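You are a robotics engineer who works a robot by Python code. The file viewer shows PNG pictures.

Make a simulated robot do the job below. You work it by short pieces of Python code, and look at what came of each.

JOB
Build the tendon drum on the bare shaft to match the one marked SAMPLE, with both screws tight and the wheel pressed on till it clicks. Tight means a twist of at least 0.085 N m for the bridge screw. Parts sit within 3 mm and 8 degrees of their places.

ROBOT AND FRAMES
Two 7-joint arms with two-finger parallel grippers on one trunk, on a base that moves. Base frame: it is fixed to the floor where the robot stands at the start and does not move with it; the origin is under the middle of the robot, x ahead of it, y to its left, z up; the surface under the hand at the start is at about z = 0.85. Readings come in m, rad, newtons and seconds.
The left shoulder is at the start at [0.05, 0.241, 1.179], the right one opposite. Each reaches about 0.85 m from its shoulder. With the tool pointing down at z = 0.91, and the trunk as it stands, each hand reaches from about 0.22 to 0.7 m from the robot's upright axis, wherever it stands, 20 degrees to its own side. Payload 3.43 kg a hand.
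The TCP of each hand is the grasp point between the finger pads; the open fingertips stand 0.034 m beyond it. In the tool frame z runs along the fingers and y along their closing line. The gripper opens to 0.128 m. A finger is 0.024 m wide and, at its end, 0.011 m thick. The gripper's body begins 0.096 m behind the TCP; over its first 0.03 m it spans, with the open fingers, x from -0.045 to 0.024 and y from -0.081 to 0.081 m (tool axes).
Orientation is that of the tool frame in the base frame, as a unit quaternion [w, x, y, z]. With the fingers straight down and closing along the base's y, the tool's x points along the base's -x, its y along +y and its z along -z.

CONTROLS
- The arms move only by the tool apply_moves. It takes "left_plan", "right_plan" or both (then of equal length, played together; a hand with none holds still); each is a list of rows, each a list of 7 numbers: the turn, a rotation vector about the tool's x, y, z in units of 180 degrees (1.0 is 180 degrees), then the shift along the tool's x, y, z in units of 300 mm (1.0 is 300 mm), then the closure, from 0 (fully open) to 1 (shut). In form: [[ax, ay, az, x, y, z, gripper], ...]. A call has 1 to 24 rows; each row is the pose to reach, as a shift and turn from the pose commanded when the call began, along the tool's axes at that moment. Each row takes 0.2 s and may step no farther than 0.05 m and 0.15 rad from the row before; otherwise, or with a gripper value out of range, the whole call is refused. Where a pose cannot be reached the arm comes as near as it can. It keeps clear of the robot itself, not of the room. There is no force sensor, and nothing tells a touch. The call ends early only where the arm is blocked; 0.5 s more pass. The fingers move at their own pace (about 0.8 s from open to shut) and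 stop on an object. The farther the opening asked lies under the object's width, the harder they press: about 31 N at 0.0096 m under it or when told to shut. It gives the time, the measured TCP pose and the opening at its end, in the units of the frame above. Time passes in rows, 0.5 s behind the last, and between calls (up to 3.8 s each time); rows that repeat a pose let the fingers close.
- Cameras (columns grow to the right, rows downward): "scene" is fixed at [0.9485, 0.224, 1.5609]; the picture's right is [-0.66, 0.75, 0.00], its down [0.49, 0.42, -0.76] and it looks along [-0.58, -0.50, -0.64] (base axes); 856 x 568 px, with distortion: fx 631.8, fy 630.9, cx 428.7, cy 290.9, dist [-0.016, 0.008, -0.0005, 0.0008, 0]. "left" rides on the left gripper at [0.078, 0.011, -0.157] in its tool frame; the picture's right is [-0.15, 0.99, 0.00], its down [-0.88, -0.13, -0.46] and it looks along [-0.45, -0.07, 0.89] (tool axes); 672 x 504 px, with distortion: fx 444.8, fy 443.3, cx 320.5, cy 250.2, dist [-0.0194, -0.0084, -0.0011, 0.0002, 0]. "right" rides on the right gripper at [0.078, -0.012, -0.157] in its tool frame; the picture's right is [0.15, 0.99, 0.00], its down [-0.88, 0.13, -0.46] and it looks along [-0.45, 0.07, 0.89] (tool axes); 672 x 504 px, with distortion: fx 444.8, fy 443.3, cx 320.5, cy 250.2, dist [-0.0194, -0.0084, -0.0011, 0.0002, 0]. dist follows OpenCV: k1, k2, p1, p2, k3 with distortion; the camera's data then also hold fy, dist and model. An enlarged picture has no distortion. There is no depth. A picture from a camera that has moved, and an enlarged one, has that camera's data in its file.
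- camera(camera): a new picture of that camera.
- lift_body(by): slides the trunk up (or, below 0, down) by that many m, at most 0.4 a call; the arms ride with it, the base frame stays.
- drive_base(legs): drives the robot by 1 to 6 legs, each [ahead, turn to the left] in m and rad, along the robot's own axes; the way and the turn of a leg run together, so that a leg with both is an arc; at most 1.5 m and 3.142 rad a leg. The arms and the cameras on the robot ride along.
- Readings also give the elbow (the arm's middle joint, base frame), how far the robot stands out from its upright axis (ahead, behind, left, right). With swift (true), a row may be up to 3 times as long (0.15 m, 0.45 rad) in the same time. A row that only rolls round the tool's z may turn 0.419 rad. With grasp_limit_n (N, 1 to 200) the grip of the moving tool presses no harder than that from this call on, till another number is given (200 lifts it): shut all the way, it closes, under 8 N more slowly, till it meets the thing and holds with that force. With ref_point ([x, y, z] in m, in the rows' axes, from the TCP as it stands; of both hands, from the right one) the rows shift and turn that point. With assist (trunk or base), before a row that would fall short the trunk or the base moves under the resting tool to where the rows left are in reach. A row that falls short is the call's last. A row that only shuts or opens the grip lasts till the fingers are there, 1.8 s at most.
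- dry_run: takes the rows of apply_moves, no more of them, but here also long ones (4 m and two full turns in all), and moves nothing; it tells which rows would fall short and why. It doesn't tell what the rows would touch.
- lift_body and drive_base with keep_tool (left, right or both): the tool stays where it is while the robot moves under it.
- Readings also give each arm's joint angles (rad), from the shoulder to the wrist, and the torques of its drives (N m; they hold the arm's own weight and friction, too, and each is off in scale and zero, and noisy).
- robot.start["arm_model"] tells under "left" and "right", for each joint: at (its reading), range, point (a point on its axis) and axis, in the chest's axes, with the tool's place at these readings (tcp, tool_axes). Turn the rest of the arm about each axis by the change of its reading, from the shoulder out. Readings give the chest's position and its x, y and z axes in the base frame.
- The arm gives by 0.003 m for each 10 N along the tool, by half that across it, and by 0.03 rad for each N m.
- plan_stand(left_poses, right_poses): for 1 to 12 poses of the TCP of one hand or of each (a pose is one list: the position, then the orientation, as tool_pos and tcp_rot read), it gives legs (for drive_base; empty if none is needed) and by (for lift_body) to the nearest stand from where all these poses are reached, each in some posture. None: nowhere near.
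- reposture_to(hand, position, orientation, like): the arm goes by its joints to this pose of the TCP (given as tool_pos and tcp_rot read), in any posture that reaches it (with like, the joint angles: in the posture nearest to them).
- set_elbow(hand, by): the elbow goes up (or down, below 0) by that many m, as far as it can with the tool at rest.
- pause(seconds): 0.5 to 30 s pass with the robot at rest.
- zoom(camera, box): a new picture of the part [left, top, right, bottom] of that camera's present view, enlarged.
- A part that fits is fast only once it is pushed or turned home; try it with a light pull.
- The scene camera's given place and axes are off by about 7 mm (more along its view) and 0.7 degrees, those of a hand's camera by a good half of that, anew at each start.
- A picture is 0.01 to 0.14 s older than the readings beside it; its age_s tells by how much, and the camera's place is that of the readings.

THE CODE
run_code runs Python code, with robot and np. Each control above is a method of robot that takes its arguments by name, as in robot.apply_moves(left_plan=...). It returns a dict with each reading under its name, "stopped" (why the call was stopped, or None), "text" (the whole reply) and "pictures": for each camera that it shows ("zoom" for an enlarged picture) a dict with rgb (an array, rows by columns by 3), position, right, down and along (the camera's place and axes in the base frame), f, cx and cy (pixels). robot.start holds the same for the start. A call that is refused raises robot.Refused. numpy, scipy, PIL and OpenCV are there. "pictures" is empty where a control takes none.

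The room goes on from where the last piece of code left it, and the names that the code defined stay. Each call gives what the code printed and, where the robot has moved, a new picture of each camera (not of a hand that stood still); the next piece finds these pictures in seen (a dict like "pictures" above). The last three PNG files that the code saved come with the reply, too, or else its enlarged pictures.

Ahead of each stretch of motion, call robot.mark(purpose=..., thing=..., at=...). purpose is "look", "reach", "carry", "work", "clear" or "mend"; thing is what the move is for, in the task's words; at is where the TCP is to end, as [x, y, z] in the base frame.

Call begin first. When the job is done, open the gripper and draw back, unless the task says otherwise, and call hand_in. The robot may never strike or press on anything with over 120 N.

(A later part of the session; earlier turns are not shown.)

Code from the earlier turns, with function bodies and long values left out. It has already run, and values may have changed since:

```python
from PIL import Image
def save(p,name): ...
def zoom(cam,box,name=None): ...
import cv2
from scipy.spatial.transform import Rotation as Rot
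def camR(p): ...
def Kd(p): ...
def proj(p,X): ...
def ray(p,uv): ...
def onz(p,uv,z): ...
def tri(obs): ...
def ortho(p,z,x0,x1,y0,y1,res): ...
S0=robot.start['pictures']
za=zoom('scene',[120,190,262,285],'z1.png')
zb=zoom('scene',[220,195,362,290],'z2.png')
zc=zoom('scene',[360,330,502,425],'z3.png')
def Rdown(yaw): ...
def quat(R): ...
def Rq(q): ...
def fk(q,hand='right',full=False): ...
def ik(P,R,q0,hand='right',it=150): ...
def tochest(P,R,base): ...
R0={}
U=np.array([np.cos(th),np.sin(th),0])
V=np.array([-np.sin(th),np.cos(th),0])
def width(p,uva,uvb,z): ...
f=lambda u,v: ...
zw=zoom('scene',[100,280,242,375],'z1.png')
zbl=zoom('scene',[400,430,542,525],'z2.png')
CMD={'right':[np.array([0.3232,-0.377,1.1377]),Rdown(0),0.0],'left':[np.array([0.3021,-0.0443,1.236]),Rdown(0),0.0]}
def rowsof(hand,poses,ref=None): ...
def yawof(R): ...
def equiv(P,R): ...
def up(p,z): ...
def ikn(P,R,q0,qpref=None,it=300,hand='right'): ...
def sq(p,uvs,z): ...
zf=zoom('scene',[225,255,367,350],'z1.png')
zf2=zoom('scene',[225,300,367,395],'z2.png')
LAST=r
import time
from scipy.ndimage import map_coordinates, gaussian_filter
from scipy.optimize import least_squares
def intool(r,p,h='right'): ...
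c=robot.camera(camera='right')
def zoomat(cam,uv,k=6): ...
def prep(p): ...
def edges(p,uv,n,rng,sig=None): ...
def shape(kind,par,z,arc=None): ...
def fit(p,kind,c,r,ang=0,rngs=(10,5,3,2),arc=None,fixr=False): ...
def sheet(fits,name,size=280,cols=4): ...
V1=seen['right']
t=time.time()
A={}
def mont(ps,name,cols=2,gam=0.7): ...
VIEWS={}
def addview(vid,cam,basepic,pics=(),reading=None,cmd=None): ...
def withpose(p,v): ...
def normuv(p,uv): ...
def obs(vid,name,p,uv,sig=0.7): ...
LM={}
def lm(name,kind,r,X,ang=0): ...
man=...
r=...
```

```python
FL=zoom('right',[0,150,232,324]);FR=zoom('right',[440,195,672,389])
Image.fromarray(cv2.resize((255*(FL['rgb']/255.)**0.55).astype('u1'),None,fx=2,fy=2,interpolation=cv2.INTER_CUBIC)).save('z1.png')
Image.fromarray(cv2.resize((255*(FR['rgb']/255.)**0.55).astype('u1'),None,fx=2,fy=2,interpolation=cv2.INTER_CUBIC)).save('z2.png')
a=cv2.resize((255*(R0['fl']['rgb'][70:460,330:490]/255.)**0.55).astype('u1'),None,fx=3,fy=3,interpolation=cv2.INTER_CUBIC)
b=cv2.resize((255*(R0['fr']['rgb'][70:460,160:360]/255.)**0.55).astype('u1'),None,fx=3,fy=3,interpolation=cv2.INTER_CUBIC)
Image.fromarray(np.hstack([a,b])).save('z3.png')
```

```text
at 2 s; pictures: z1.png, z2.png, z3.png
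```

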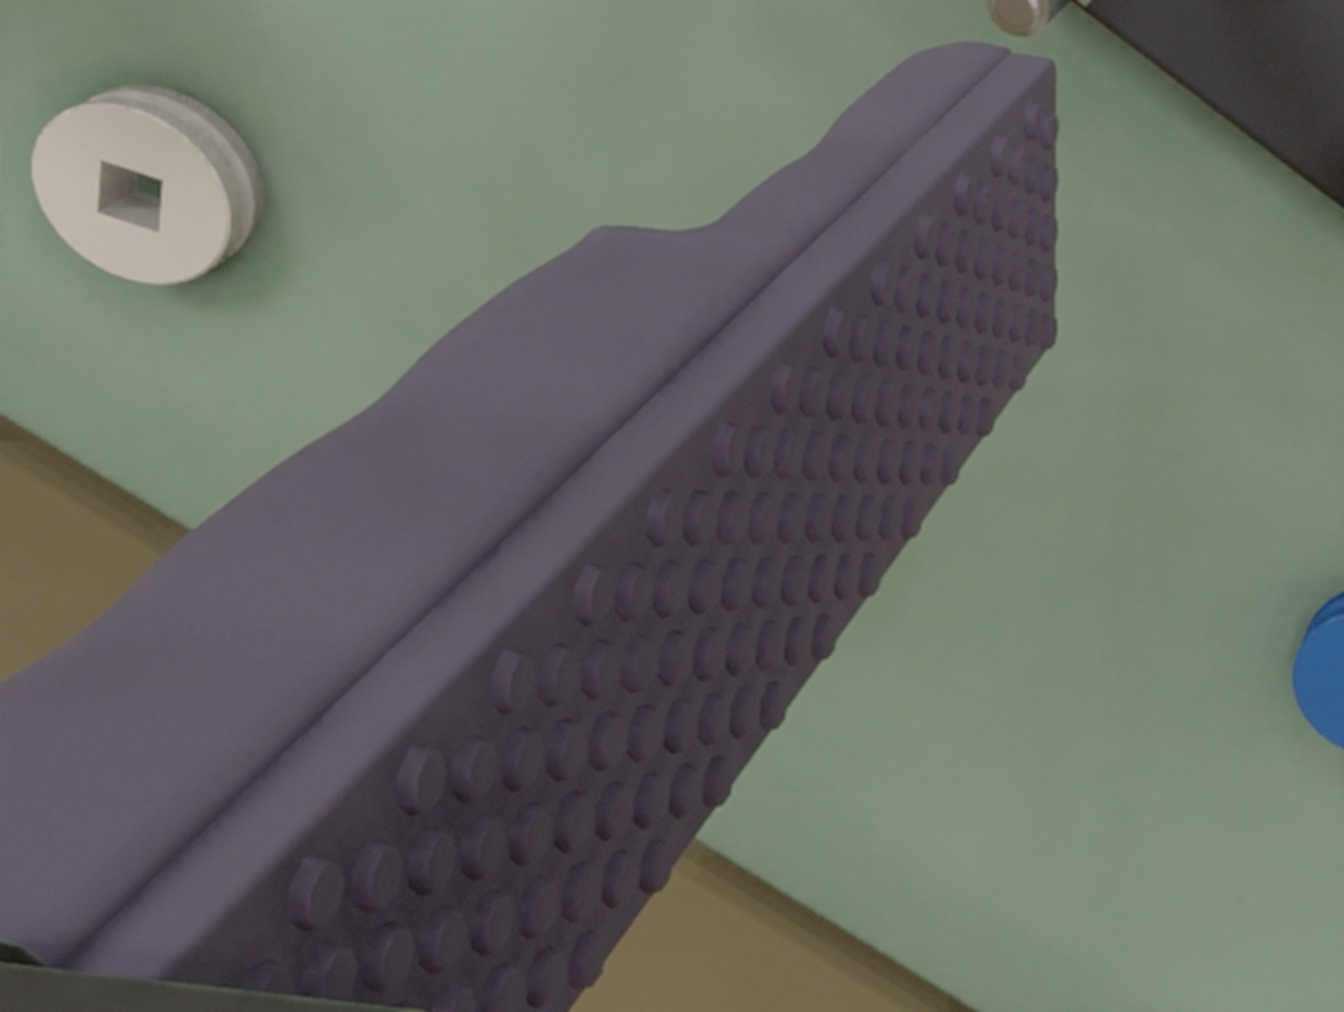

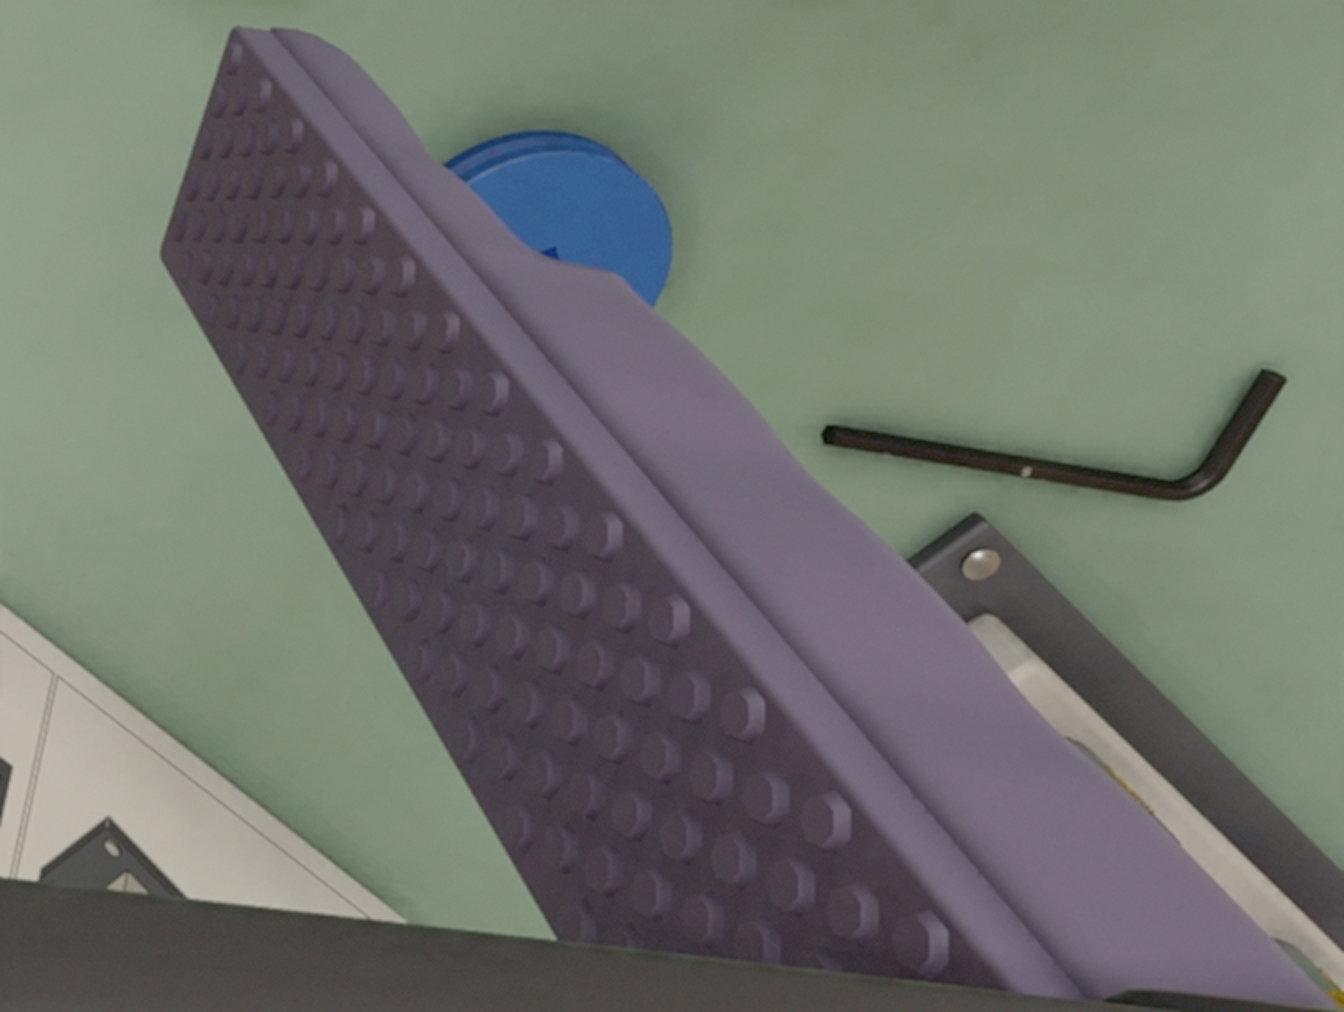

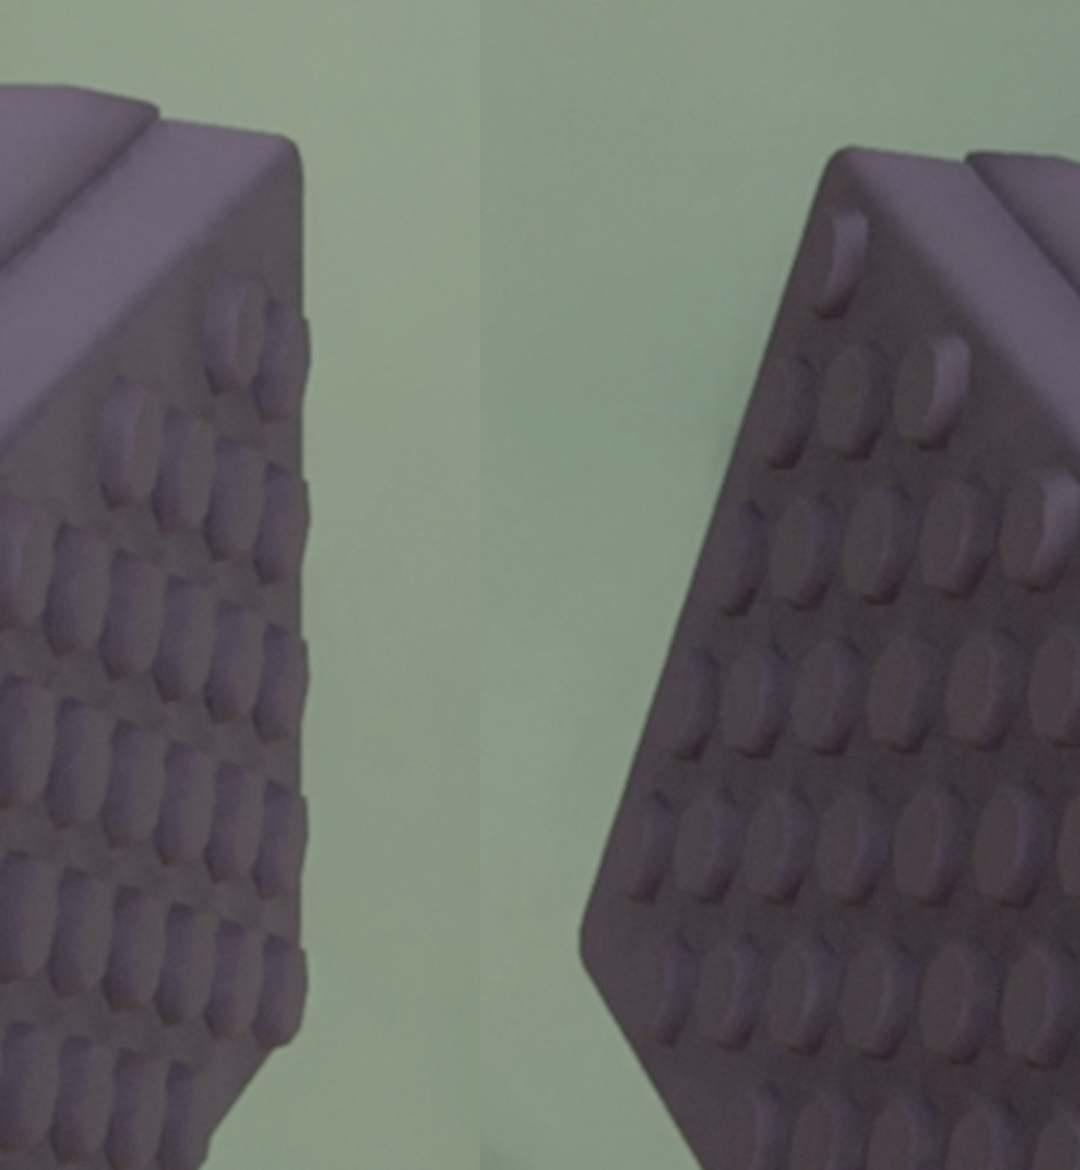

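```python
def orth(R):
    u,s,vt=np.linalg.svd(R);return u@vt
MN_t=np.array([0.078,-0.012,-0.157])
MN_R=orth(np.array([[0.1467,0.9892,0.0],[-0.8797,0.1304,-0.4573],[-0.4523,0.0671,0.8893]]))  # rows: cam axes in tool
FING=[]  # (type, sx, sy, gap, normalized uv, sigma)
def fobs(t,sx,sy,gap,p,uv,sig): FING.append((t,sx,sy,gap,normuv(p,uv),sig/p['f']))
fobs('pt',1,-1,0.128,R0['fl'],[430.7,115.7],1.5);fobs('pt',-1,-1,0.128,R0['fl'],[429.7,405],3)
fobs('pt',1,1,0.128,R0['fr'],[277,117.7],1.5);fobs('pt',-1,1,0.128,R0['fr'],[191.7,384.7],1.5)
fobs('ln',1,-1,0.128,FL,[165/2,977/2],2);fobs('ln',-1,-1,0.128,FL,[570/2,1010/2],1.5)
fobs('ln',1,1,0.128,FR,[1010/2,990/2],2);fobs('ln',-1,1,0.128,FR,[556/2,938/2],1.5)
VIEWS['r0']['reading']=robot.start;VIEWS['r1']['reading']=LAST
for k,uv in dict(hvA=[119,224],hvD=[193,126],hvC=[526,315],s1=[267,281],s2=[425,370]).items(): obs('r0',k,R0['scr'],uv,2)
obs('r1','hvD',A['scr'],[215,42],2);lm('hvD','c',0.004,onz(A['scr'],[215,42],0.848))
obs('r0','rvD',R0['fix'],[145,67],2);lm('rvD','c',0.004,onz(R0['fix'],[145,67],0.849))
for k,a,b,r in (('brA',[64,163],[426,167],0.0033),('brM',[309,282],[488,256],0.0043),('brB',[540,393],[555,351],0.0033)):
    obs('r0',k,R0['bridge'],a,2);obs('scene',k,zb,b,2);lm(k,'c',r,onz(zb,b,0.856))
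for k,p,uv,a in (('blue',zbl,[382.5,289.5],40.9),('red',zb,[121,167],-17.6),('yellow',zb,[732,133.5],15.3)):
    obs('scene',k,p,uv,2);lm(k,'s',0.0052,onz(p,uv,0.857),a)
GROUPS=[['postR','postL'],['rvA','rvB','rvC','rvD'],['hvA','hvB','hvC','hvD'],['green','white','blue','red','yellow'],['brA','brM','brB']]
CAL=dict(m=np.zeros(6),f=np.array([0.0115,0.0005,0.034,0.0]),off=np.zeros(6))
def mount(m=None):
    m=CAL['m'] if m is None else m
    return MN_t+m[:3], Rot.from_rotvec(m[3:]).as_matrix()@MN_R
def rv(R): return Rot.from_matrix(R).as_rotvec()
def BA(verbose=True):
    vids=list(VIEWS);names=[k for k in LM if any(k in v['obs'] for v in VIEWS.values())]
    for v in VIEWS.values():
        v.setdefault('d',np.zeros(6))
        if v['cam']=='right':
            v['TR0']=orth(v['R0']).T@MN_R; v['TP0']=v['pos0']-v['TR0']@MN_t
    x0=np.r_[CAL['m'],CAL['f'],CAL['off'],np.concatenate([VIEWS[k]['d'] for k in vids]),np.concatenate([LM[k]['X'] for k in names])]
    idx={k:i for i,k in enumerate(names)};nv=len(vids)
    pre={k:(np.array([idx[n] for n in VIEWS[k]['obs']],int),np.array([o[0] for o in VIEWS[k]['obs'].values()]).reshape(-1,2),np.array([o[1] for o in VIEWS[k]['obs'].values()])) for k in vids}
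    X0=np.array([LM[k]['X'] for k in names])
    def pose(v,d,mt,mR):
        if v['cam']=='right':
            TR=Rot.from_rotvec(d[3:]).as_matrix()@v['TR0'];TP=v['TP0']+d[:3]
            return TP+TR@mt,mR@TR.T,TP,TR
        return v['pos0']+d[:3],orth(v['R0'])@Rot.from_rotvec(d[3:]).as_matrix().T,None,None
    def rob(e): return e*np.sqrt(2/(1+np.sqrt(1+(e/1.5)**2)))
    def res(x,det=None):
        m=x[:6];f=x[6:10];off=x[10:16];X=x[16+6*nv:].reshape(-1,3);mt,mR=mount(m)
        o=[m[:3]/0.004,m[3:]/0.007,(f-[0.0115,0.0005,0.034,0])/[0.001,0.0007,0.001,0.02],off[:3]/0.003,off[3:]/0.005]
        for t,sx,sy,gap,n,sg in FING:
            a=np.array([sx*f[0],sy*(gap/2+f[1]),f[2]]);ca=mR@(a-mt)
            if t=='pt': o.append((ca[:2]/ca[2]-n)/sg)
            else:
                cb=mR@(a+[sx*f[3]*0.05,0,-0.05]-mt);l=np.cross(ca,cb);o.append([l@np.r_[n,1]/np.linalg.norm(l[:2])/sg])
        for i,k in enumerate(vids):
            v=VIEWS[k];d=x[16+6*i:22+6*i];cp,cR,TP,TR=pose(v,d,mt,mR)
            if v['cam']=='right':
                s=3 if k=='r0' else 1
                o+=[d[:3]/0.001/s,d[3:]/0.002/s];r=v['reading']
                o+=[(TP-r['right_tool_pos'])/0.001/s,rv(TR@Rq(r['right_tcp_rot']).T)/0.002/s]
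                if v['cmd'] is not None: o+=[(TP-v['cmd'][0]-off[:3])/0.001,(rv(TR@v['cmd'][1].T)-off[3:])/0.005]
            else: o+=[d[:3]/0.008,d[3:]/0.012]
            ii,n,sg=pre[k]
            if len(ii):
                Y=(X[ii]-cp)@cR.T;e=(Y[:,:2]/Y[:,2:]-n)/sg[:,None];o.append(rob(e.ravel()))
                if det is not None: det[k]={names[j]:np.round((Y[q,:2]/Y[q,2]-n[q])*Y[q,2]*1000,2) for q,j in enumerate(ii)}
        for g in GROUPS:
            z=np.array([X[idx[k],2] for k in g if k in idx]);o.append((z-z.mean())/0.0001)
        o.append((X-X0).ravel()/0.2)
        return np.concatenate([np.atleast_1d(a) for a in o])
    s=least_squares(res,x0,x_scale=1e-3,method='lm',max_nfev=20*len(x0));x=s.x
    CAL['m']=x[:6];CAL['f']=x[6:10];CAL['off']=x[10:16];mt,mR=mount()
    for i,k in enumerate(vids):
        v=VIEWS[k];v['d']=x[16+6*i:22+6*i];v['pos'],v['R'],v['TP'],v['TR']=pose(v,v['d'],mt,mR)
        for p in v['pics']+[v['base']]: withpose(p,v)
    for k in names: LM[k]['X']=x[16+6*nv+3*idx[k]:][:3].copy()
    det={};res(x,det);sd=np.sqrt(np.diag(np.linalg.pinv(s.jac.T@s.jac)))
    if verbose:
        print('cost',round(s.cost,1),'n',len(s.fun)-len(x));print('mount',CAL['m']*1000,'sd',np.round(sd[:6]*1000,2));print('fing',CAL['f']*1000,'off',CAL['off']*1000)
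        for k in vids:
            bad={n:e for n,e in det[k].items() if np.abs(e).max()>0.25}
            print(k,np.round(VIEWS[k]['d']*1000,1),len(det[k]),bad)
    return det
def showlm():
    for k,v in LM.items():
        if v['on']: print(k,v['X'],round(v['r']*1000,2),round(np.degrees(v['ang']),1))
BA();showlm()
```

```text
cost 6.1 n 130
mount [-2.8287 -1.0241 -0.1856  9.8049 -2.6153  0.2558] sd [0.73 0.33 1.92 1.49 1.49 0.9 ]
fing [11.6441  0.688  33.9156  0.76  ] off [-0. -0.  0. -0.  0. -0.]
scene [-2.   0.8 -6.2 -0.   3.5  2. ] 19 {}
r0 [-0.2 -0.3 -0.2 -1.1  1.7  0.8] 12 {}
r1 [-1.3 -0.3  0.8 -0.8 -1.1 -0.2] 13 {}
postR [ 0.5177 -0.4593  0.9502] 8.0 0.0
postL [ 0.5624 -0.3516  0.9502] 8.0 0.0
tip [ 0.54   -0.405   0.9746] 2.3 0.0
rvA [ 0.5421 -0.3169  0.8526] 4.0 0.0
rvB [ 0.6018 -0.3417  0.8526] 4.0 0.0
rvC [ 0.5385 -0.4943  0.8526] 4.0 0.0
hvA [ 0.4712 -0.2885  0.8508] 4.0 0.0
hvB [ 0.5014 -0.216   0.8508] 4.0 0.0
hvC [ 0.4791 -0.2068  0.8508] 4.0 0.0
s1 [ 0.4679 -0.2645  0.8728] 5.0 0.0
s2 [ 0.4818 -0.2312  0.8726] 5.0 0.0
green [ 0.5053 -0.1358  0.8575] 5.2 -14.8
white [ 0.6659 -0.5783  0.8575] 5.2 -6.0
hvD [ 0.449  -0.2792  0.8508] 4.0 0.0
rvD [ 0.4787 -0.4692  0.8526] 4.0 0.0
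brA [ 0.3391 -0.6658  0.8556] 3.3 0.0
brM [ 0.3588 -0.6108  0.8556] 4.3 0.0
brB [ 0.3782 -0.5558  0.8556] 3.3 0.0
blue [ 0.5695 -0.0436  0.8575] 5.2 40.9
red [ 0.4072 -0.7387  0.8575] 5.2 -17.6
yellow [ 0.2604 -0.602   0.8575] 5.2 15.3
at 2 s; pictures: none, as the robot has not moved
```

```python
def gradmag(p):
    if 'gm' not in p:
        g=gaussian_filter((p['rgb']/255.)**0.7,(1.5,1.5,0));gy,gx=np.gradient(g,axis=(0,1));p['gm']=(gx.astype('f4'),gy.astype('f4'))
    return p['gm']
def coarse(p,kind,c,r,ang,rng,arc=None):
    P,T=shape(kind,[c[0],c[1],r,ang],c[2],arc);P=P[::2];T=T[::2]
    uv=proj(p,P);t=proj(p,P+T*1e-4)-uv;t/=np.linalg.norm(t,axis=1,keepdims=True);n=np.c_[t[:,1],-t[:,0]]
    gx,gy=gradmag(p);H,W=gx.shape[:2]
    k=rng*p['f']/np.linalg.norm(c-p['position']);s=np.arange(-k,k+.1,max(1,k/25));D=np.stack(np.meshgrid(s,s),-1).reshape(-1,2)
    Q=np.rint(uv[None]+D[:,None]).astype(int);ok=(Q[...,0]>=0)&(Q[...,0]<W)&(Q[...,1]>=0)&(Q[...,1]<H)
    u=np.clip(Q[...,0],0,W-1);v=np.clip(Q[...,1],0,H-1)
    sc=(np.sqrt(np.linalg.norm(gx[v,u]*n[None,:,0,None]+gy[v,u]*n[None,:,1,None],axis=-1))*ok).mean(1)
    return onz(p,proj(p,c)[0]+D[sc.argmax()],c[2])
def inside(p,X,r):
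    if (X-p['position'])@p['along']<0.05: return -1
    uv=proj(p,X)[0];m=r*1.3*p['f']/((X-p['position'])@p['along']);H,W=p['rgb'].shape[:2]
    return min(uv[0],uv[1],W-uv[0],H-uv[1])-m
def picfor(vid,X,r,take=True,k=6):
    v=VIEWS[vid];c=[p for p in v['pics'] if inside(p,X,r)>5]
    if c and (not take or max(p['f'] for p in c)>0.8*k*v['base']['f']): return max(c,key=lambda p:(round(p['f'],-3),inside(p,X,r)))
    if not take or inside(v['base'],X,r)<2: return None
    p=withpose(zoomat(v['cam'],proj(v['base'],X)[0],k),v);v['pics'].append(p)
    return p if inside(p,X,r)>0 else None
def measure(vid,names,take=True,rng=0.001,name='fits.png'):
    out=[]
    for k in names:
        L=LM[k];p=picfor(vid,L['X'],L['r']+rng/2,take)
        if p is None: continue
        c=coarse(p,L['kind'],L['X'],L['r'],L['ang'],rng)
        f=fit(p,L['kind'],c,L['r'],L['ang'],rngs=(5,3,2))
        sig=0.5+f['med']*1.5+(0.8 if k[:2] in('rv','hv') else 0)
        obs(vid,k,p,f['uv'],sig);VIEWS[vid].setdefault('fit',{})[k]=f
        out.append(('%s %.2f %.1f'%(k,f['r']*1000,f['med'])+(' a%.1f'%np.degrees(f['ang']) if L['kind']=='s' else ''),f))
    if out: sheet(out,name,size=220,cols=6)
    return out
measure('scene',list(VIEWS['scene']['obs']),False,name='z1.png')
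measure('r0',list(VIEWS['r0']['obs']),False,name='z2.png')
measure('r1',list(VIEWS['r1']['obs'])+['rvD'],True,name='z3.png');
```

```text
at 2 s; pictures: z1.png, z2.png, z3.png
```

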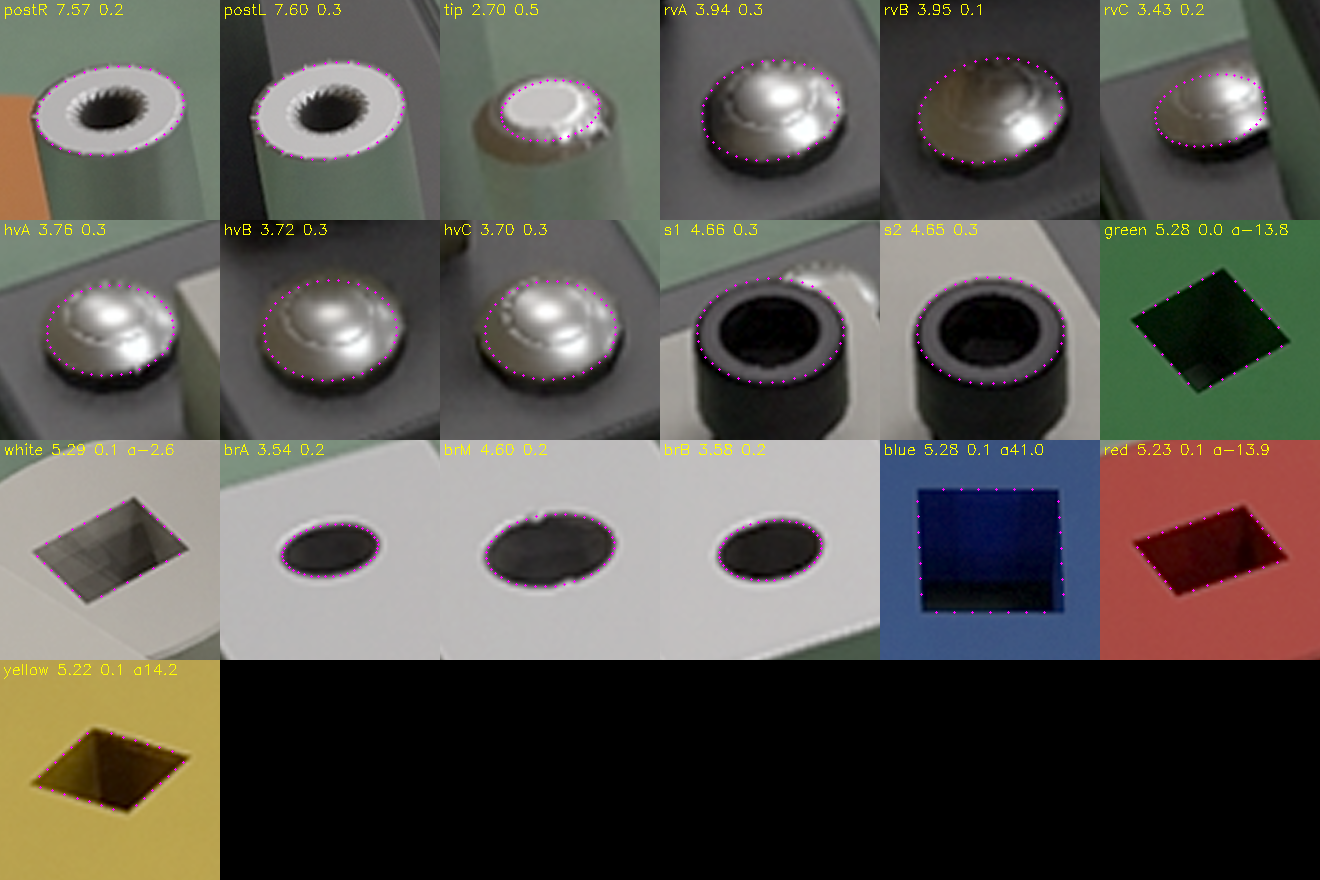

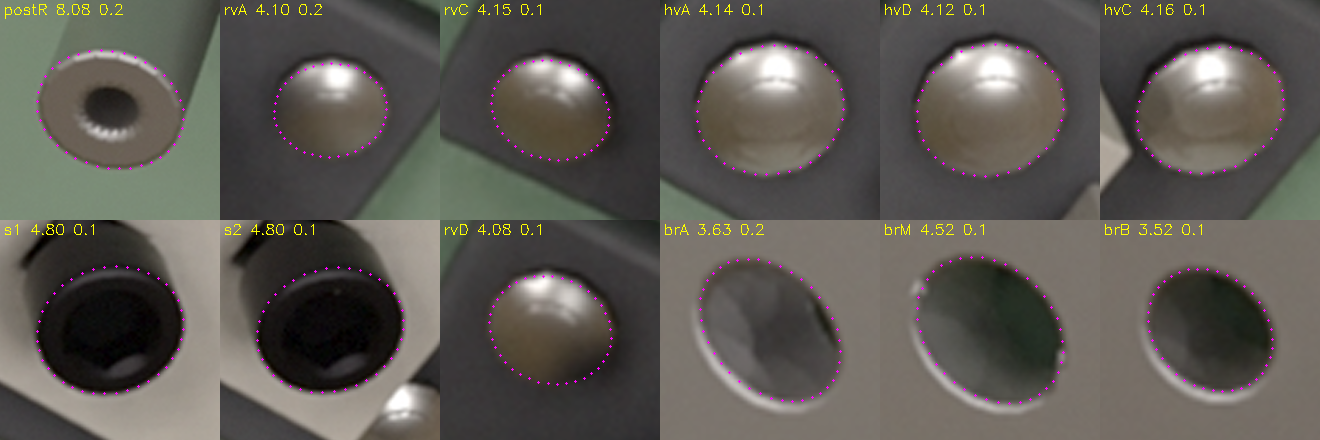

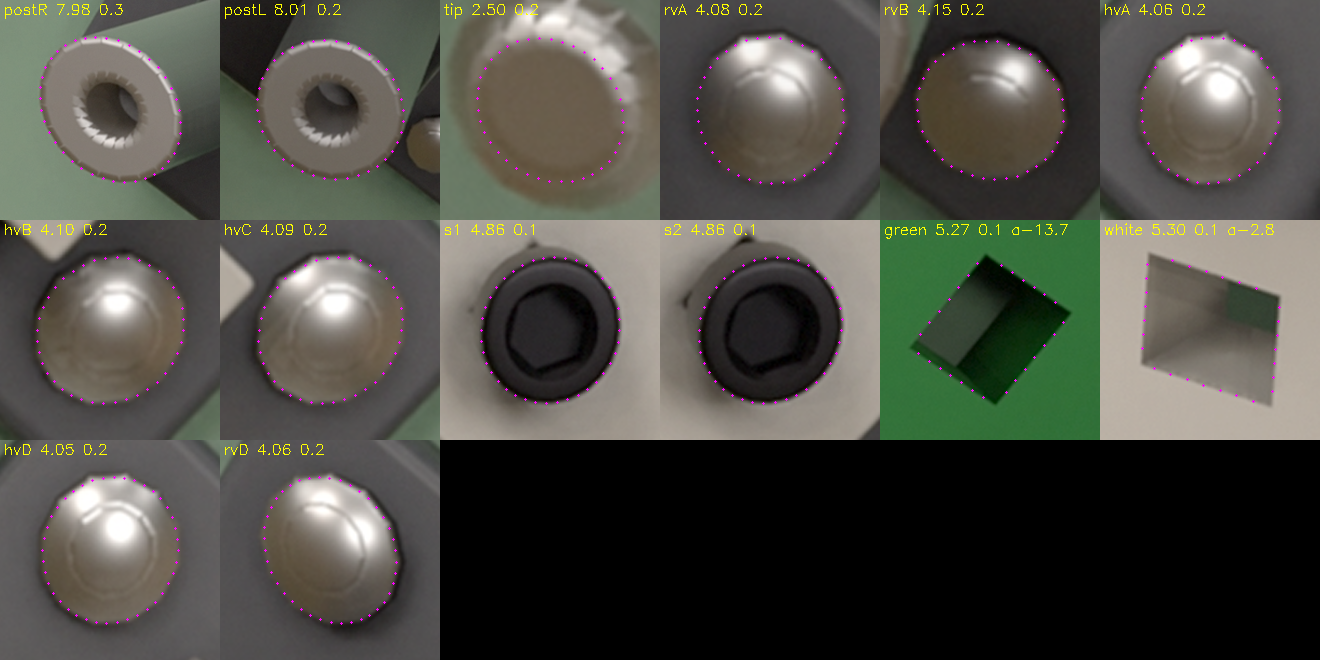

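```python
for k,(n,s) in list(VIEWS['scene']['obs'].items()):
    if k[:2] in('rv','hv') or k in('tip','s1','s2'): VIEWS['scene']['obs'][k]=(n,2.5/3760)
for k in ('green','white','blue','red','yellow'): LM[k]['ang']=VIEWS['scene']['fit'][k]['ang'];LM[k]['r']=0.00527
for k in ('brA','brB'): LM[k]['r']=0.00355
LM['brM']['r']=0.00455;LM['s1']['r']=LM['s2']['r']=0.0048
BA();showlm()
SC=VIEWS['scene']['base']
c0=onz(VIEWS['r1']['base'],[336,247],0.848);print('sheet corner',c0)
d=ray(SC,[152,323])[0];t=((c0-SC['position'])@V)/(d@V);top=SC['position']+t*d;print('sheet top',top,top@U,c0@U)
BASE=np.array([0.1155,0.0102,0.1705])
Pb=np.r_[LM['blue']['X'][:2],0.965];Rb=Rdown(np.radians(-4))
Pc,Rc=tochest(Pb,Rb,BASE);qb,e=ikn(Pc,Rc,[1.47,0.62,-1.63,1.82,1.46,-1.48,1.38],it=150);print(qb,e)
qn=np.array(LAST['right_joint angles']);Rbase=Rot.from_euler('z',BASE[2]).as_matrix()
for s in np.linspace(0,1,11):
    p,r,Ps,As=fk(qn+(qb-qn)*s,'right',True);w=Rbase@p+[BASE[0],BASE[1],1.179];print(round(s,1),w,round(w@U,3),(Rbase@r)[:,2],Rbase@Ps[3]+[BASE[0],BASE[1],1.179])
CMD['left']=[np.array([0.4205,0.0178,1.2355]),Rdown(0.1705),0.0]
def path(hand,wps,step=0.045,rot=0.14,start=None):
    """rows through waypoints (P,R,g); even steps, corners rounded"""
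    P0,R0_,g0=start or CMD[hand];out=[]
    for P,R,g in wps:
        P=np.array(P,float);a=np.linalg.norm(rv(R@R0_.T));n=max(1,int(np.ceil(max(np.linalg.norm(P-P0)/step,a/rot)-1e-6)))
        for i in range(1,n+1):
            s=i/n;out.append((P0+(P-P0)*s,Rot.from_rotvec(rv(R@R0_.T)*s).as_matrix()@R0_,g0+(g-g0)*s))
        P0,R0_,g0=P,R,g
    return out
lp=path('left',[([0.37,0.15,1.2355],Rdown(0.1705),0.0)])
print(len(lp),robot.dry_run(left_plan=rowsof('left',lp))['text'])
```

```text
cost 6.1 n 132
mount [-2.8152 -1.0577 -0.2463  9.7973 -2.7685  0.2844] sd [0.73 0.31 1.91 1.44 1.37 0.9 ]
fing [11.6463  0.7062 33.9056  0.7674] off [-0. -0. -0.  0.  0.  0.]
scene [-1.1  0.1 -7.1  0.1  5.2  1.7] 19 {'tip': array([-0.28, -0.09])}
r0 [-0.2 -0.3  0.1 -1.   1.5  1.4] 12 {}
r1 [-1.3 -0.3  0.8 -0.7 -1.1 -0.3] 14 {}
postR [ 0.5176 -0.4592  0.9506] 8.0 0.0
postL [ 0.5624 -0.3516  0.9506] 8.0 0.0
tip [ 0.5401 -0.4054  0.9747] 2.3 0.0
rvA [ 0.5421 -0.3169  0.8533] 4.0 0.0
rvB [ 0.6015 -0.3417  0.8533] 4.0 0.0
rvC [ 0.5385 -0.4941  0.8533] 4.0 0.0
hvA [ 0.4711 -0.2885  0.8515] 4.0 0.0
hvB [ 0.5013 -0.2161  0.8515] 4.0 0.0
hvC [ 0.479  -0.2069  0.8515] 4.0 0.0
s1 [ 0.4679 -0.2645  0.8731] 4.8 0.0
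s2 [ 0.4818 -0.2311  0.8731] 4.8 0.0
green [ 0.5053 -0.1361  0.8581] 5.27 -13.8
white [ 0.6657 -0.5779  0.8581] 5.27 -2.6
hvD [ 0.4489 -0.2792  0.8515] 4.0 0.0
rvD [ 0.4787 -0.4692  0.8533] 4.0 0.0
brA [ 0.339  -0.6655  0.8561] 3.55 0.0
brM [ 0.3586 -0.6105  0.8561] 4.55 0.0
brB [ 0.3782 -0.5556  0.8561] 3.55 0.0
blue [ 0.5695 -0.044   0.8581] 5.27 41.0
red [ 0.4068 -0.7385  0.8581] 5.27 -13.9
yellow [ 0.26   -0.6025  0.8581] 5.27 14.2
sheet corner [ 0.6387 -0.2423  0.848 ]
sheet top [ 0.7756 -0.3001  1.1135] 0.8312651766610125 0.6826774728015359
[ 1.6804  0.6155 -1.6363  1.8276  1.6569 -1.5462  1.4484] 4.819706972557464e-16
0.0 [ 0.4971 -0.3071  1.1379] 0.577 [-0.      0.0012 -1.    ] [ 0.2572 -0.4839  1.3329]
0.1 [ 0.5033 -0.3255  1.113 ] 0.59 [ 0.0095  0.1244 -0.9922] [ 0.2478 -0.5064  1.2892]
0.2 [ 0.5117 -0.3263  1.0823] 0.598 [ 0.0058  0.2393 -0.9709] [ 0.2512 -0.5194  1.2435]
0.3 [ 0.5229 -0.3093  1.051 ] 0.602 [-0.0141  0.3359 -0.9418] [ 0.2671 -0.5227  1.2005]
0.4 [ 0.5354 -0.2769  1.0235] 0.601 [-0.0498  0.4041 -0.9133] [ 0.294  -0.5165  1.1643]
0.5 [ 0.5466 -0.2333  1.0023] 0.594 [-0.0951  0.4359 -0.895 ] [ 0.329  -0.5012  1.1387]
0.6 [ 0.5543 -0.1842  0.9878] 0.582 [-0.139   0.4257 -0.8941] [ 0.3687 -0.4781  1.1259]
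0.7 [ 0.558  -0.1358  0.9784] 0.567 [-0.1658  0.3721 -0.9133] [ 0.4087 -0.4483  1.1272]
0.8 [ 0.5592 -0.0937  0.9719] 0.552 [-0.1592  0.278  -0.9473] [ 0.4451 -0.4135  1.1423]
0.9 [ 0.5615 -0.0622  0.9671] 0.541 [-0.1059  0.1505 -0.9829] [ 0.4741 -0.3751  1.1697]
1.0 [ 0.5695 -0.044   0.965 ] 0.542 [ 0.  0. -1.] [ 0.4926 -0.3347  1.2066]
4 every row is in reach
at 2 s; pictures: scene
```

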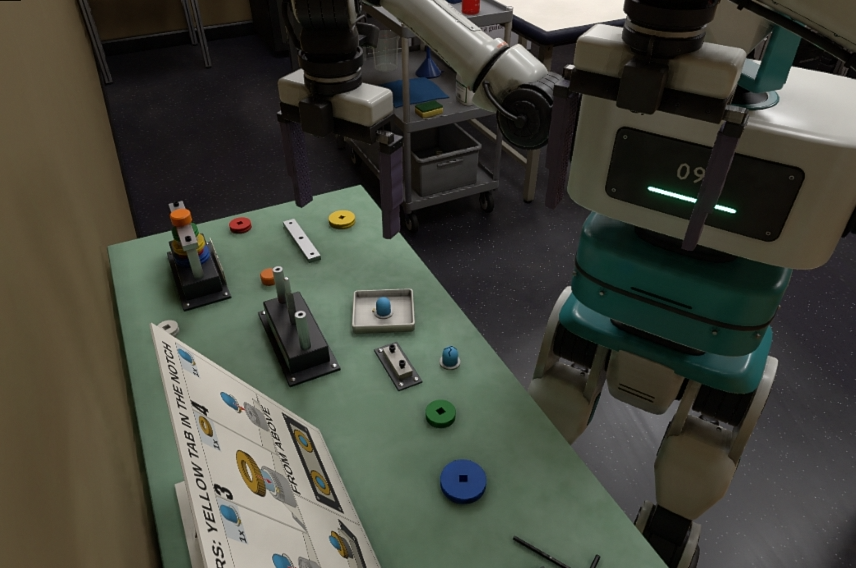

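```python
LOG=[]
def go(poses,hand='right',**kw):
    global LAST
    for i in range(0,len(poses),24):
        ch=poses[i:i+24]
        r=robot.apply_moves(**{hand+'_plan':rowsof(hand,ch)},**kw);LAST=r
        CMD[hand]=[np.array(ch[-1][0],float),ch[-1][1],ch[-1][2]]
        P=np.array(r[hand+'_tool_pos']);R=Rq(r[hand+'_tcp_rot'])
        LOG.append((hand,CMD[hand][0].copy(),CMD[hand][1].copy(),r))
        print('t',r['time'],'cmd',CMD[hand][0],'yaw %.1f'%np.degrees(yawof(CMD[hand][1])),'err mm',np.round((P-CMD[hand][0])*1000,1),'mrad',np.round(rv(R@CMD[hand][1].T)*1000,0),'gap',r[hand+'_finger_gap'])
        print('  q',r[hand+'_joint angles'],'tau',r[hand+'_joint torques'],'chest z',r['chest position'][2])
        extra=[l for l in r['text'].split('\n') if not any(l.startswith(s) for s in('time','left_','right_','trunk t','robot x','stands','chest'))]
        if extra: print('  ',extra)
        if r['stopped']: print('STOPPED',r['stopped']);break
    return r
robot.mark(purpose='clear',thing='the idle left hand, out of the way to the blue disc',at=[0.37,0.15,1.2355])
go(lp,'left')
Pb=np.r_[LM['blue']['X'][:2],1.03]
Pc,Rc=tochest(Pb,Rb,BASE);qb,e=ikn(Pc,Rc,qb,it=150);print(qb,e)
robot.mark(purpose='reach',thing='large blue disc',at=Pb.tolist())
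r=robot.reposture_to(hand='right',position=Pb.tolist(),orientation=quat(Rb),like=qb.tolist());LAST=r
print(r['text']);CMD['right']=[Pb.copy(),Rb,0.0]
```

```text
t 2.8 cmd [0.37   0.15   1.2355] yaw 9.8 err mm [-2.4 -0.1 -1.1] mrad [-6. -3.  2.] gap 0.128
  q [2.318, 0.524, -1.368, 1.869, -0.747, 1.855, -1.597] tau [8.56, -0.36, 4.19, -3.97, 0.06, 0.08, 0.06] chest z 1.1798
   ["left joints allow a turn about the tool's z of: [1.571, -5.061]"]
[ 1.8303  0.6037 -1.62    1.7894  1.8007 -1.6207  1.4265] 2.7762321569175763e-16
time: 6.5
left_tool_pos: [0.3679, 0.1495, 1.2347]
left_tcp_rot: [0.0, -0.086, 0.996, -0.001]
left_finger_gap: 0.128
left_joint angles: [2.321, 0.52, -1.374, 1.864, -0.745, 1.857, -1.599]
left_joint torques: [8.96, -0.5, 4.53, -3.6, -0.02, -0.06, 0.07]
left_elbow: [0.2983, 0.4221, 1.3738]
right_tool_pos: [0.5699, -0.0446, 1.03]
right_tcp_rot: [0.002, 0.036, 0.999, -0.002]
right_finger_gap: 0.128
right_joint angles: [1.789, 0.602, -1.567, 1.785, 1.772, -1.66, 1.435]
right_joint torques: [14.58, 0.1, 8.43, -0.96, -0.04, 0.0, -0.01]
right_elbow: [0.488, -0.3314, 1.2354]
trunk travel left (down, up): [-0.35, 0.051]
robot x, y, heading: [0.1164, 0.0093, 0.17]
stands out: [0.487, 0.28, 0.439, 0.458]
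chest position: [0.1151, 0.0105, 1.1796]
chest axes: [[0.9854, 0.1702, 0.0], [-0.1702, 0.9854, 0.0], [0.0, 0.0, 1.0]]
at 7 s; pictures: scene, right, left
```

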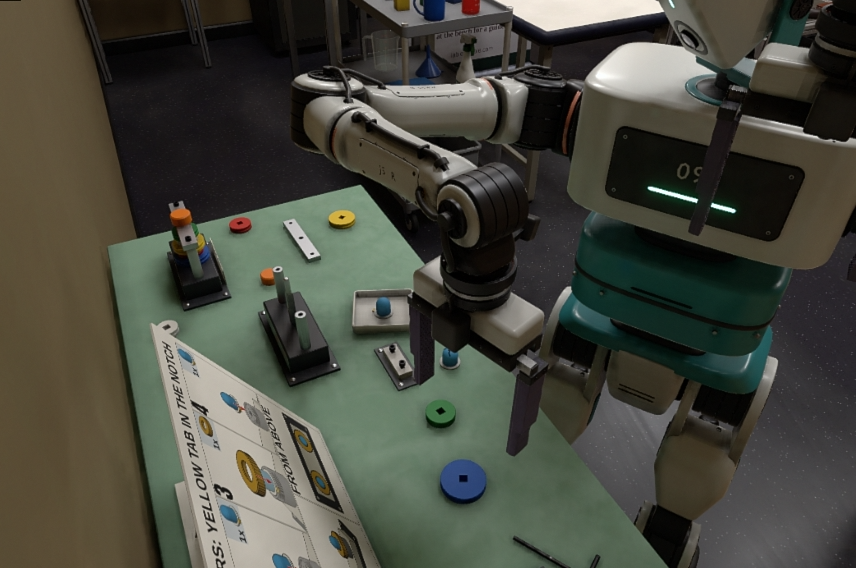

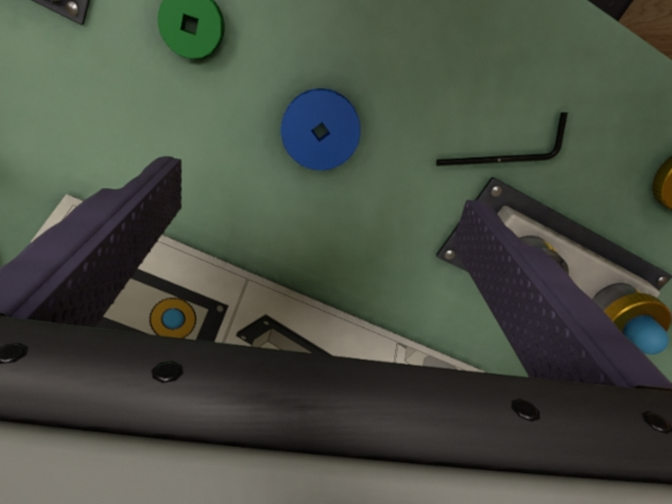

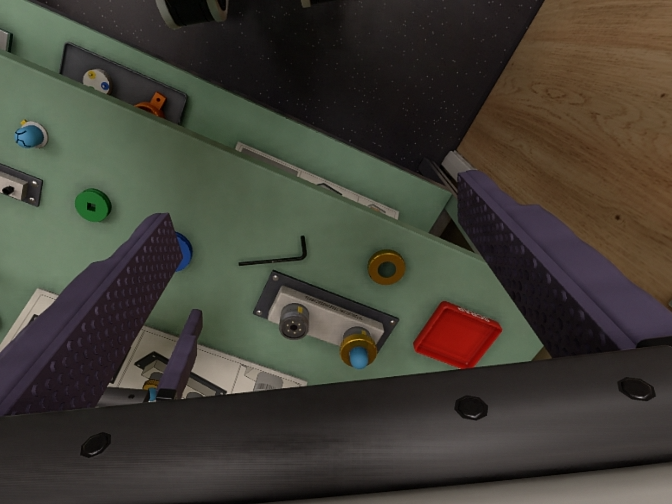

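```python
def newview(vid):
    p=dict(robot.camera(camera='right')['pictures']['right'])
    addview(vid,'right',p,reading=LAST,cmd=(CMD['right'][0].copy(),CMD['right'][1].copy()))
    v=VIEWS[vid];TR=orth(v['R0']).T@MN_R;TP=v['pos0']-TR@MN_t
    TP=(TP+np.array(LAST['right_tool_pos'])+CMD['right'][0]+CAL['off'][:3])/3
    mt,mR=mount();v['pos']=TP+TR@mt;v['R']=mR@TR.T;withpose(p,v);return v
v=newview('r2')
measure('r2',['blue','green','hvB'],rng=0.003,name='z1.png')
BA();showlm()
def disc(vid,k,R,z=None):
    L=LM[k];X=L['X'].copy()
    if z is not None: X[2]=z
    p=picfor(vid,X,R,True,k=4);f=fit(p,'c',X,R,rngs=(5,3,2));return f
f=disc('r2','blue',0.030);print(f['c'],f['r']);sheet([('blue',f)],'z2.png',size=700,cols=1)
```

```text
cost 9.9 n 148
mount [-2.8156 -1.0962 -0.3017  9.7578 -2.9569  0.3525] sd [0.73 0.3  1.9  1.44 1.32 0.87]
fing [11.6467  0.7181 33.8864  0.7685] off [ 0.7132  0.1141 -0.191  -1.7721 -0.3317 -0.8498]
scene [-3.4 -3.1 -8.6  0.1  6.1  1.3] 19 {'tip': array([-0.26, -0.08])}
r0 [ 0.4  0.   0.2 -1.2  1.2  1.2] 12 {}
r1 [-1.5 -0.4  0.9 -0.6 -0.9 -0.4] 14 {}
r2 [-0.2 -0.6  0.  -0.2 -3.3  0.2] 2 {}
postR [ 0.5168 -0.4586  0.9526] 8.0 0.0
postL [ 0.5614 -0.3515  0.9526] 8.0 0.0
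tip [ 0.5392 -0.405   0.9766] 2.3 0.0
rvA [ 0.5412 -0.3171  0.8559] 4.0 0.0
rvB [ 0.6003 -0.3417  0.8559] 4.0 0.0
rvC [ 0.5375 -0.4933  0.8559] 4.0 0.0
hvA [ 0.4706 -0.2888  0.8541] 4.0 0.0
hvB [ 0.5006 -0.2168  0.8541] 4.0 0.0
hvC [ 0.4785 -0.2076  0.8541] 4.0 0.0
s1 [ 0.4674 -0.2649  0.8756] 4.8 0.0
s2 [ 0.4812 -0.2317  0.8756] 4.8 0.0
green [ 0.5046 -0.1372  0.8606] 5.27 -13.8
white [ 0.664  -0.5766  0.8606] 5.27 -2.6
hvD [ 0.4485 -0.2795  0.8541] 4.0 0.0
rvD [ 0.4781 -0.4685  0.8559] 4.0 0.0
brA [ 0.3391 -0.6636  0.8588] 3.55 0.0
brM [ 0.3587 -0.609   0.8588] 4.55 0.0
brB [ 0.3781 -0.5543  0.8588] 3.55 0.0
blue [ 0.5685 -0.0456  0.8606] 5.27 41.0
red [ 0.4064 -0.7365  0.8606] 5.27 -13.9
yellow [ 0.2603 -0.6013  0.8606] 5.27 14.2
[ 0.5684 -0.0456  0.8606] 0.028975386213570084
at 7 s; pictures: z1.png, z2.png
```

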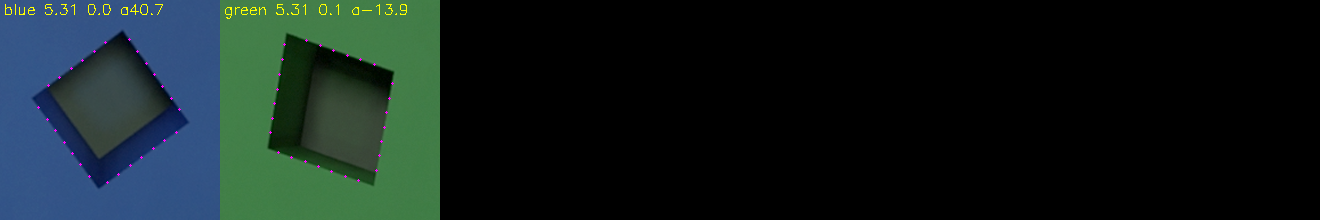

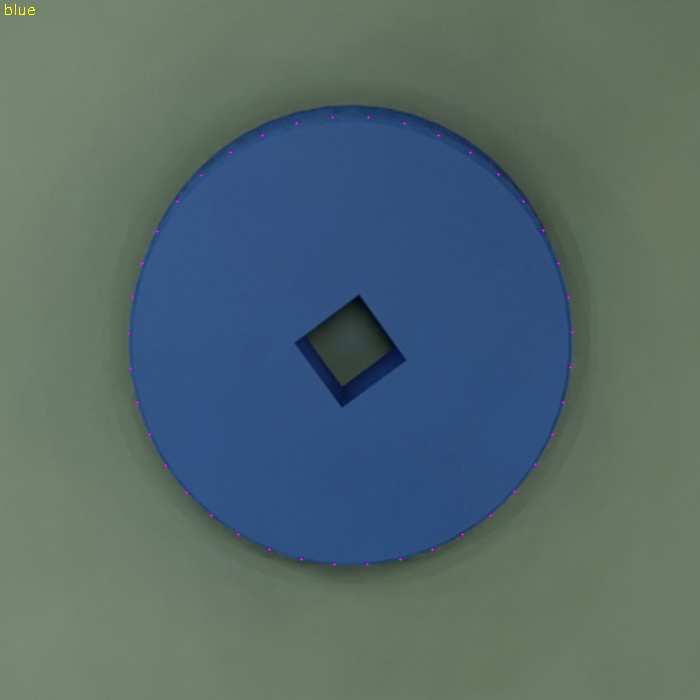

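```python
def G(gap): return float(np.clip(1-gap/0.128,0,1))
def flow(wps,hand='right',vmax=0.044,wmax=0.135,acc=0.02,vend=0.008,vstart=0.012,blend=0.02):
    """smooth rows through waypoints (P, R or yaw in degrees, closure); corners rounded"""
    W=[tuple(CMD[hand])]+[(np.array(P,float),R if np.ndim(R) else Rdown(np.radians(R)),g) for P,R,g in wps]
    Ps=[];Rs=[];gs=[]
    for (P0,Ra,g0),(P1,Rb_,g1) in zip(W[:-1],W[1:]):
        w=rv(Rb_@Ra.T);L=max(np.linalg.norm(P1-P0),np.linalg.norm(w)*vmax/wmax,1e-4);n=int(np.ceil(L/0.001))
        s=np.arange(n)/n
        Ps.append(P0+(P1-P0)*s[:,None]);Rs.append(Rot.from_rotvec(w*s[:,None]).as_matrix()@Ra);gs.append(g0+(g1-g0)*s)
    Ps=np.vstack(Ps+[W[-1][0][None]]);Rs=np.concatenate(Rs+[W[-1][1][None]]);gs=np.r_[np.concatenate(gs),W[-1][2]]
    N=len(Ps);k=int(blend*1000)
    cs=np.vstack([np.zeros(3),np.cumsum(Ps,0)]);i=np.arange(N);h=np.minimum(np.minimum(i,N-1-i),k)
    Ps=(cs[i+h+1]-cs[i-h])/(2*h+1)[:,None]
    L=(N-1)*0.001
    for n in range(1,400):
        v=np.minimum(np.minimum(vstart+acc*np.arange(n),vend+acc*0.7*np.arange(n)[::-1]),vmax)
        if v.sum()>=L:break
    j=np.rint(np.cumsum(v)/v.sum()*(N-1)).astype(int)
    return [(Ps[a],Rs[a],float(gs[a])) for a in j]
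def check(poses,hand='right'):
    return robot.dry_run(**{hand+'_plan':rowsof(hand,poses[:24] if len(poses)<=24 else poses[1::2]+[poses[-1]])})['text']
tgt=np.r_[LM['blue']['X'][:2],0.889]-np.r_[CAL['off'][:2],0]
pl=flow([(tgt+[0,0,0.04],-4,G(0.076)),(tgt,-4,G(0.076))])
print(len(pl),check(pl))
robot.mark(purpose='reach',thing='large blue disc',at=tgt.tolist())
go(pl)
v=newview('r3')
measure('r3',['blue','green'],rng=0.003,name='z1.png')
```

```text
6 every row is in reach
t 8.2 cmd [ 0.5678 -0.0457  0.889 ] yaw -4.0 err mm [-1.1 -0.1  0.7] mrad [-2.  4. -2.] gap 0.0759
  q [1.541, 0.609, -1.709, 1.817, 1.511, -1.429, 1.456] tau [14.81, 0.36, 8.15, 0.16, -0.01, 0.02, -0.01] chest z 1.1813
   ["right joints allow a turn about the tool's z of: [1.571, -4.363]"]
at 8 s; pictures: scene, right, z1.png
```

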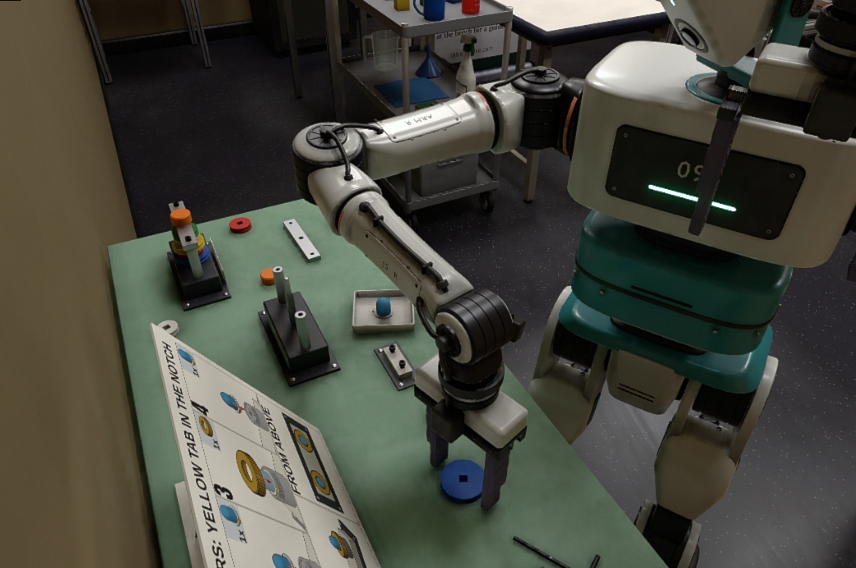

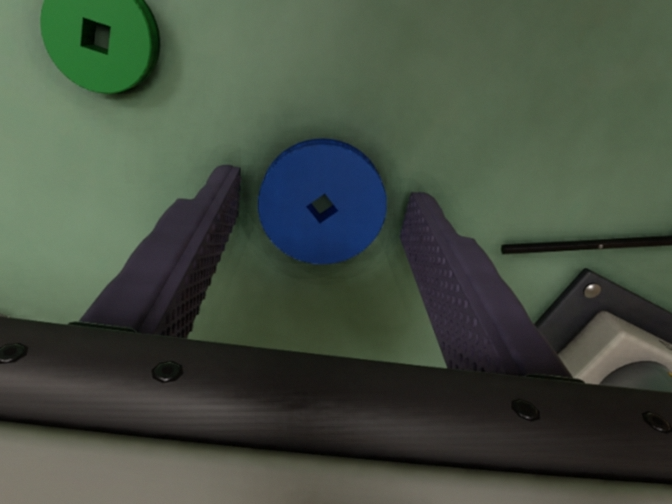

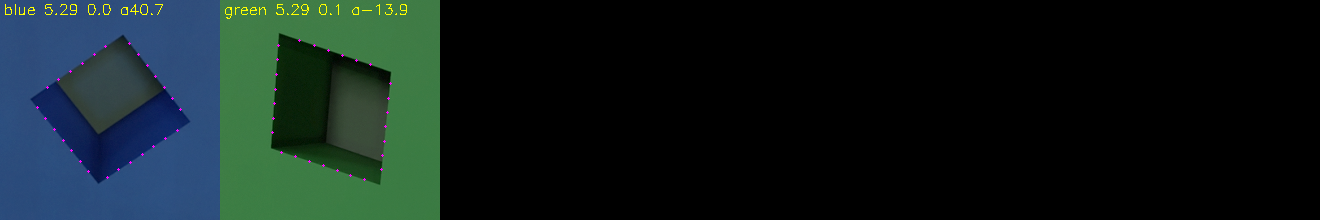

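```python
BA()
v=VIEWS['r3'];print('TCP',v['TP'],'blue',LM['blue']['X'],'in tool',v['TR'].T@(LM['blue']['X']-v['TP']))
def szoom(X,k=6):
    return withpose(zoomat('scene',proj(VIEWS['scene']['base'],X)[0],k),VIEWS['scene'])
def draw(p,lines,name=None,k=1.5,gam=0.6,crop=None):
    im=(255*(p['rgb']/255.)**gam).astype('u1');o=np.zeros(2)
    if crop is not None: im=im[crop[1]:crop[3],crop[0]:crop[2]];o=np.array(crop[:2])
    im=cv2.resize(im,None,fx=k,fy=k,interpolation=cv2.INTER_CUBIC)
    for L in lines:
        for q in (proj(p,L)-o+0.5)*k-0.5:
            if np.abs(q).max()<1e4: cv2.circle(im,(int(round(q[0])),int(round(q[1]))),1,(255,0,255),-1)
    if name: Image.fromarray(im).save(name)
    return im
def seg(a,b,n=12): return np.linspace(np.array(a,float),np.array(b,float),n)
def circ(c,r,n=48,R=np.eye(3)):
    a=np.linspace(0,2*np.pi,n,endpoint=False);return np.array(c)+np.c_[r*np.cos(a),r*np.sin(a),0*a]@R.T
def padlines(v,gap):
    f=CAL['f'];o=[]
    for sy in(1,-1):
        c=[np.array([sx*f[0],sy*(gap/2+f[1]),z]) for sx,z in((1,0.01),(1,f[2]),(-1,f[2]),(-1,0.01))]
        o+=[v['TP']+seg(c[i],c[i+1])@v['TR'].T for i in range(3)]
    return o
X=LM['blue']['X']
p=szoom(X+[0,0,0.005]);draw(p,padlines(v,0.076)+[circ(X,0.029),circ(X-[0,0,0.012],0.029)],'z1.png')
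pb3=withpose(zoom('right',[215,120,435,285]),v);draw(pb3,padlines(v,0.076)+[circ(X,0.029),shape('s',[X[0],X[1],0.0053,np.radians(40.7)],X[2]-0.012)[0]],'z2.png',k=2)
```

```text
cost 12.7 n 164
mount [-2.8786 -1.1041 -0.2805  9.5302 -3.0404  0.424 ] sd [0.72 0.29 1.89 1.37 1.28 0.86]
fing [11.643   0.6971 33.8744  0.6878] off [ 0.3283  0.259   0.0568 -1.8158  1.6036 -1.3046]
scene [-3.9 -3.5 -9.   0.1  6.5  1.4] 19 {'tip': array([-0.26, -0.08])}
r0 [ 0.4  0.2  0.2 -1.2  1.3  1.2] 12 {}
r1 [-1.7 -0.3  0.9 -0.6 -0.8 -0.3] 14 {}
r2 [-0.4 -0.7  0.2 -0.4 -3.  -0. ] 2 {}
r3 [-0.4 -0.6  0.1 -0.2 -1.8  0.5] 2 {}
TCP [ 0.568  -0.0452  0.8892] blue [ 0.5682 -0.0458  0.861 ] in tool [-0.0003 -0.0005  0.0282]
at 8 s; pictures: z1.png, z2.png
```

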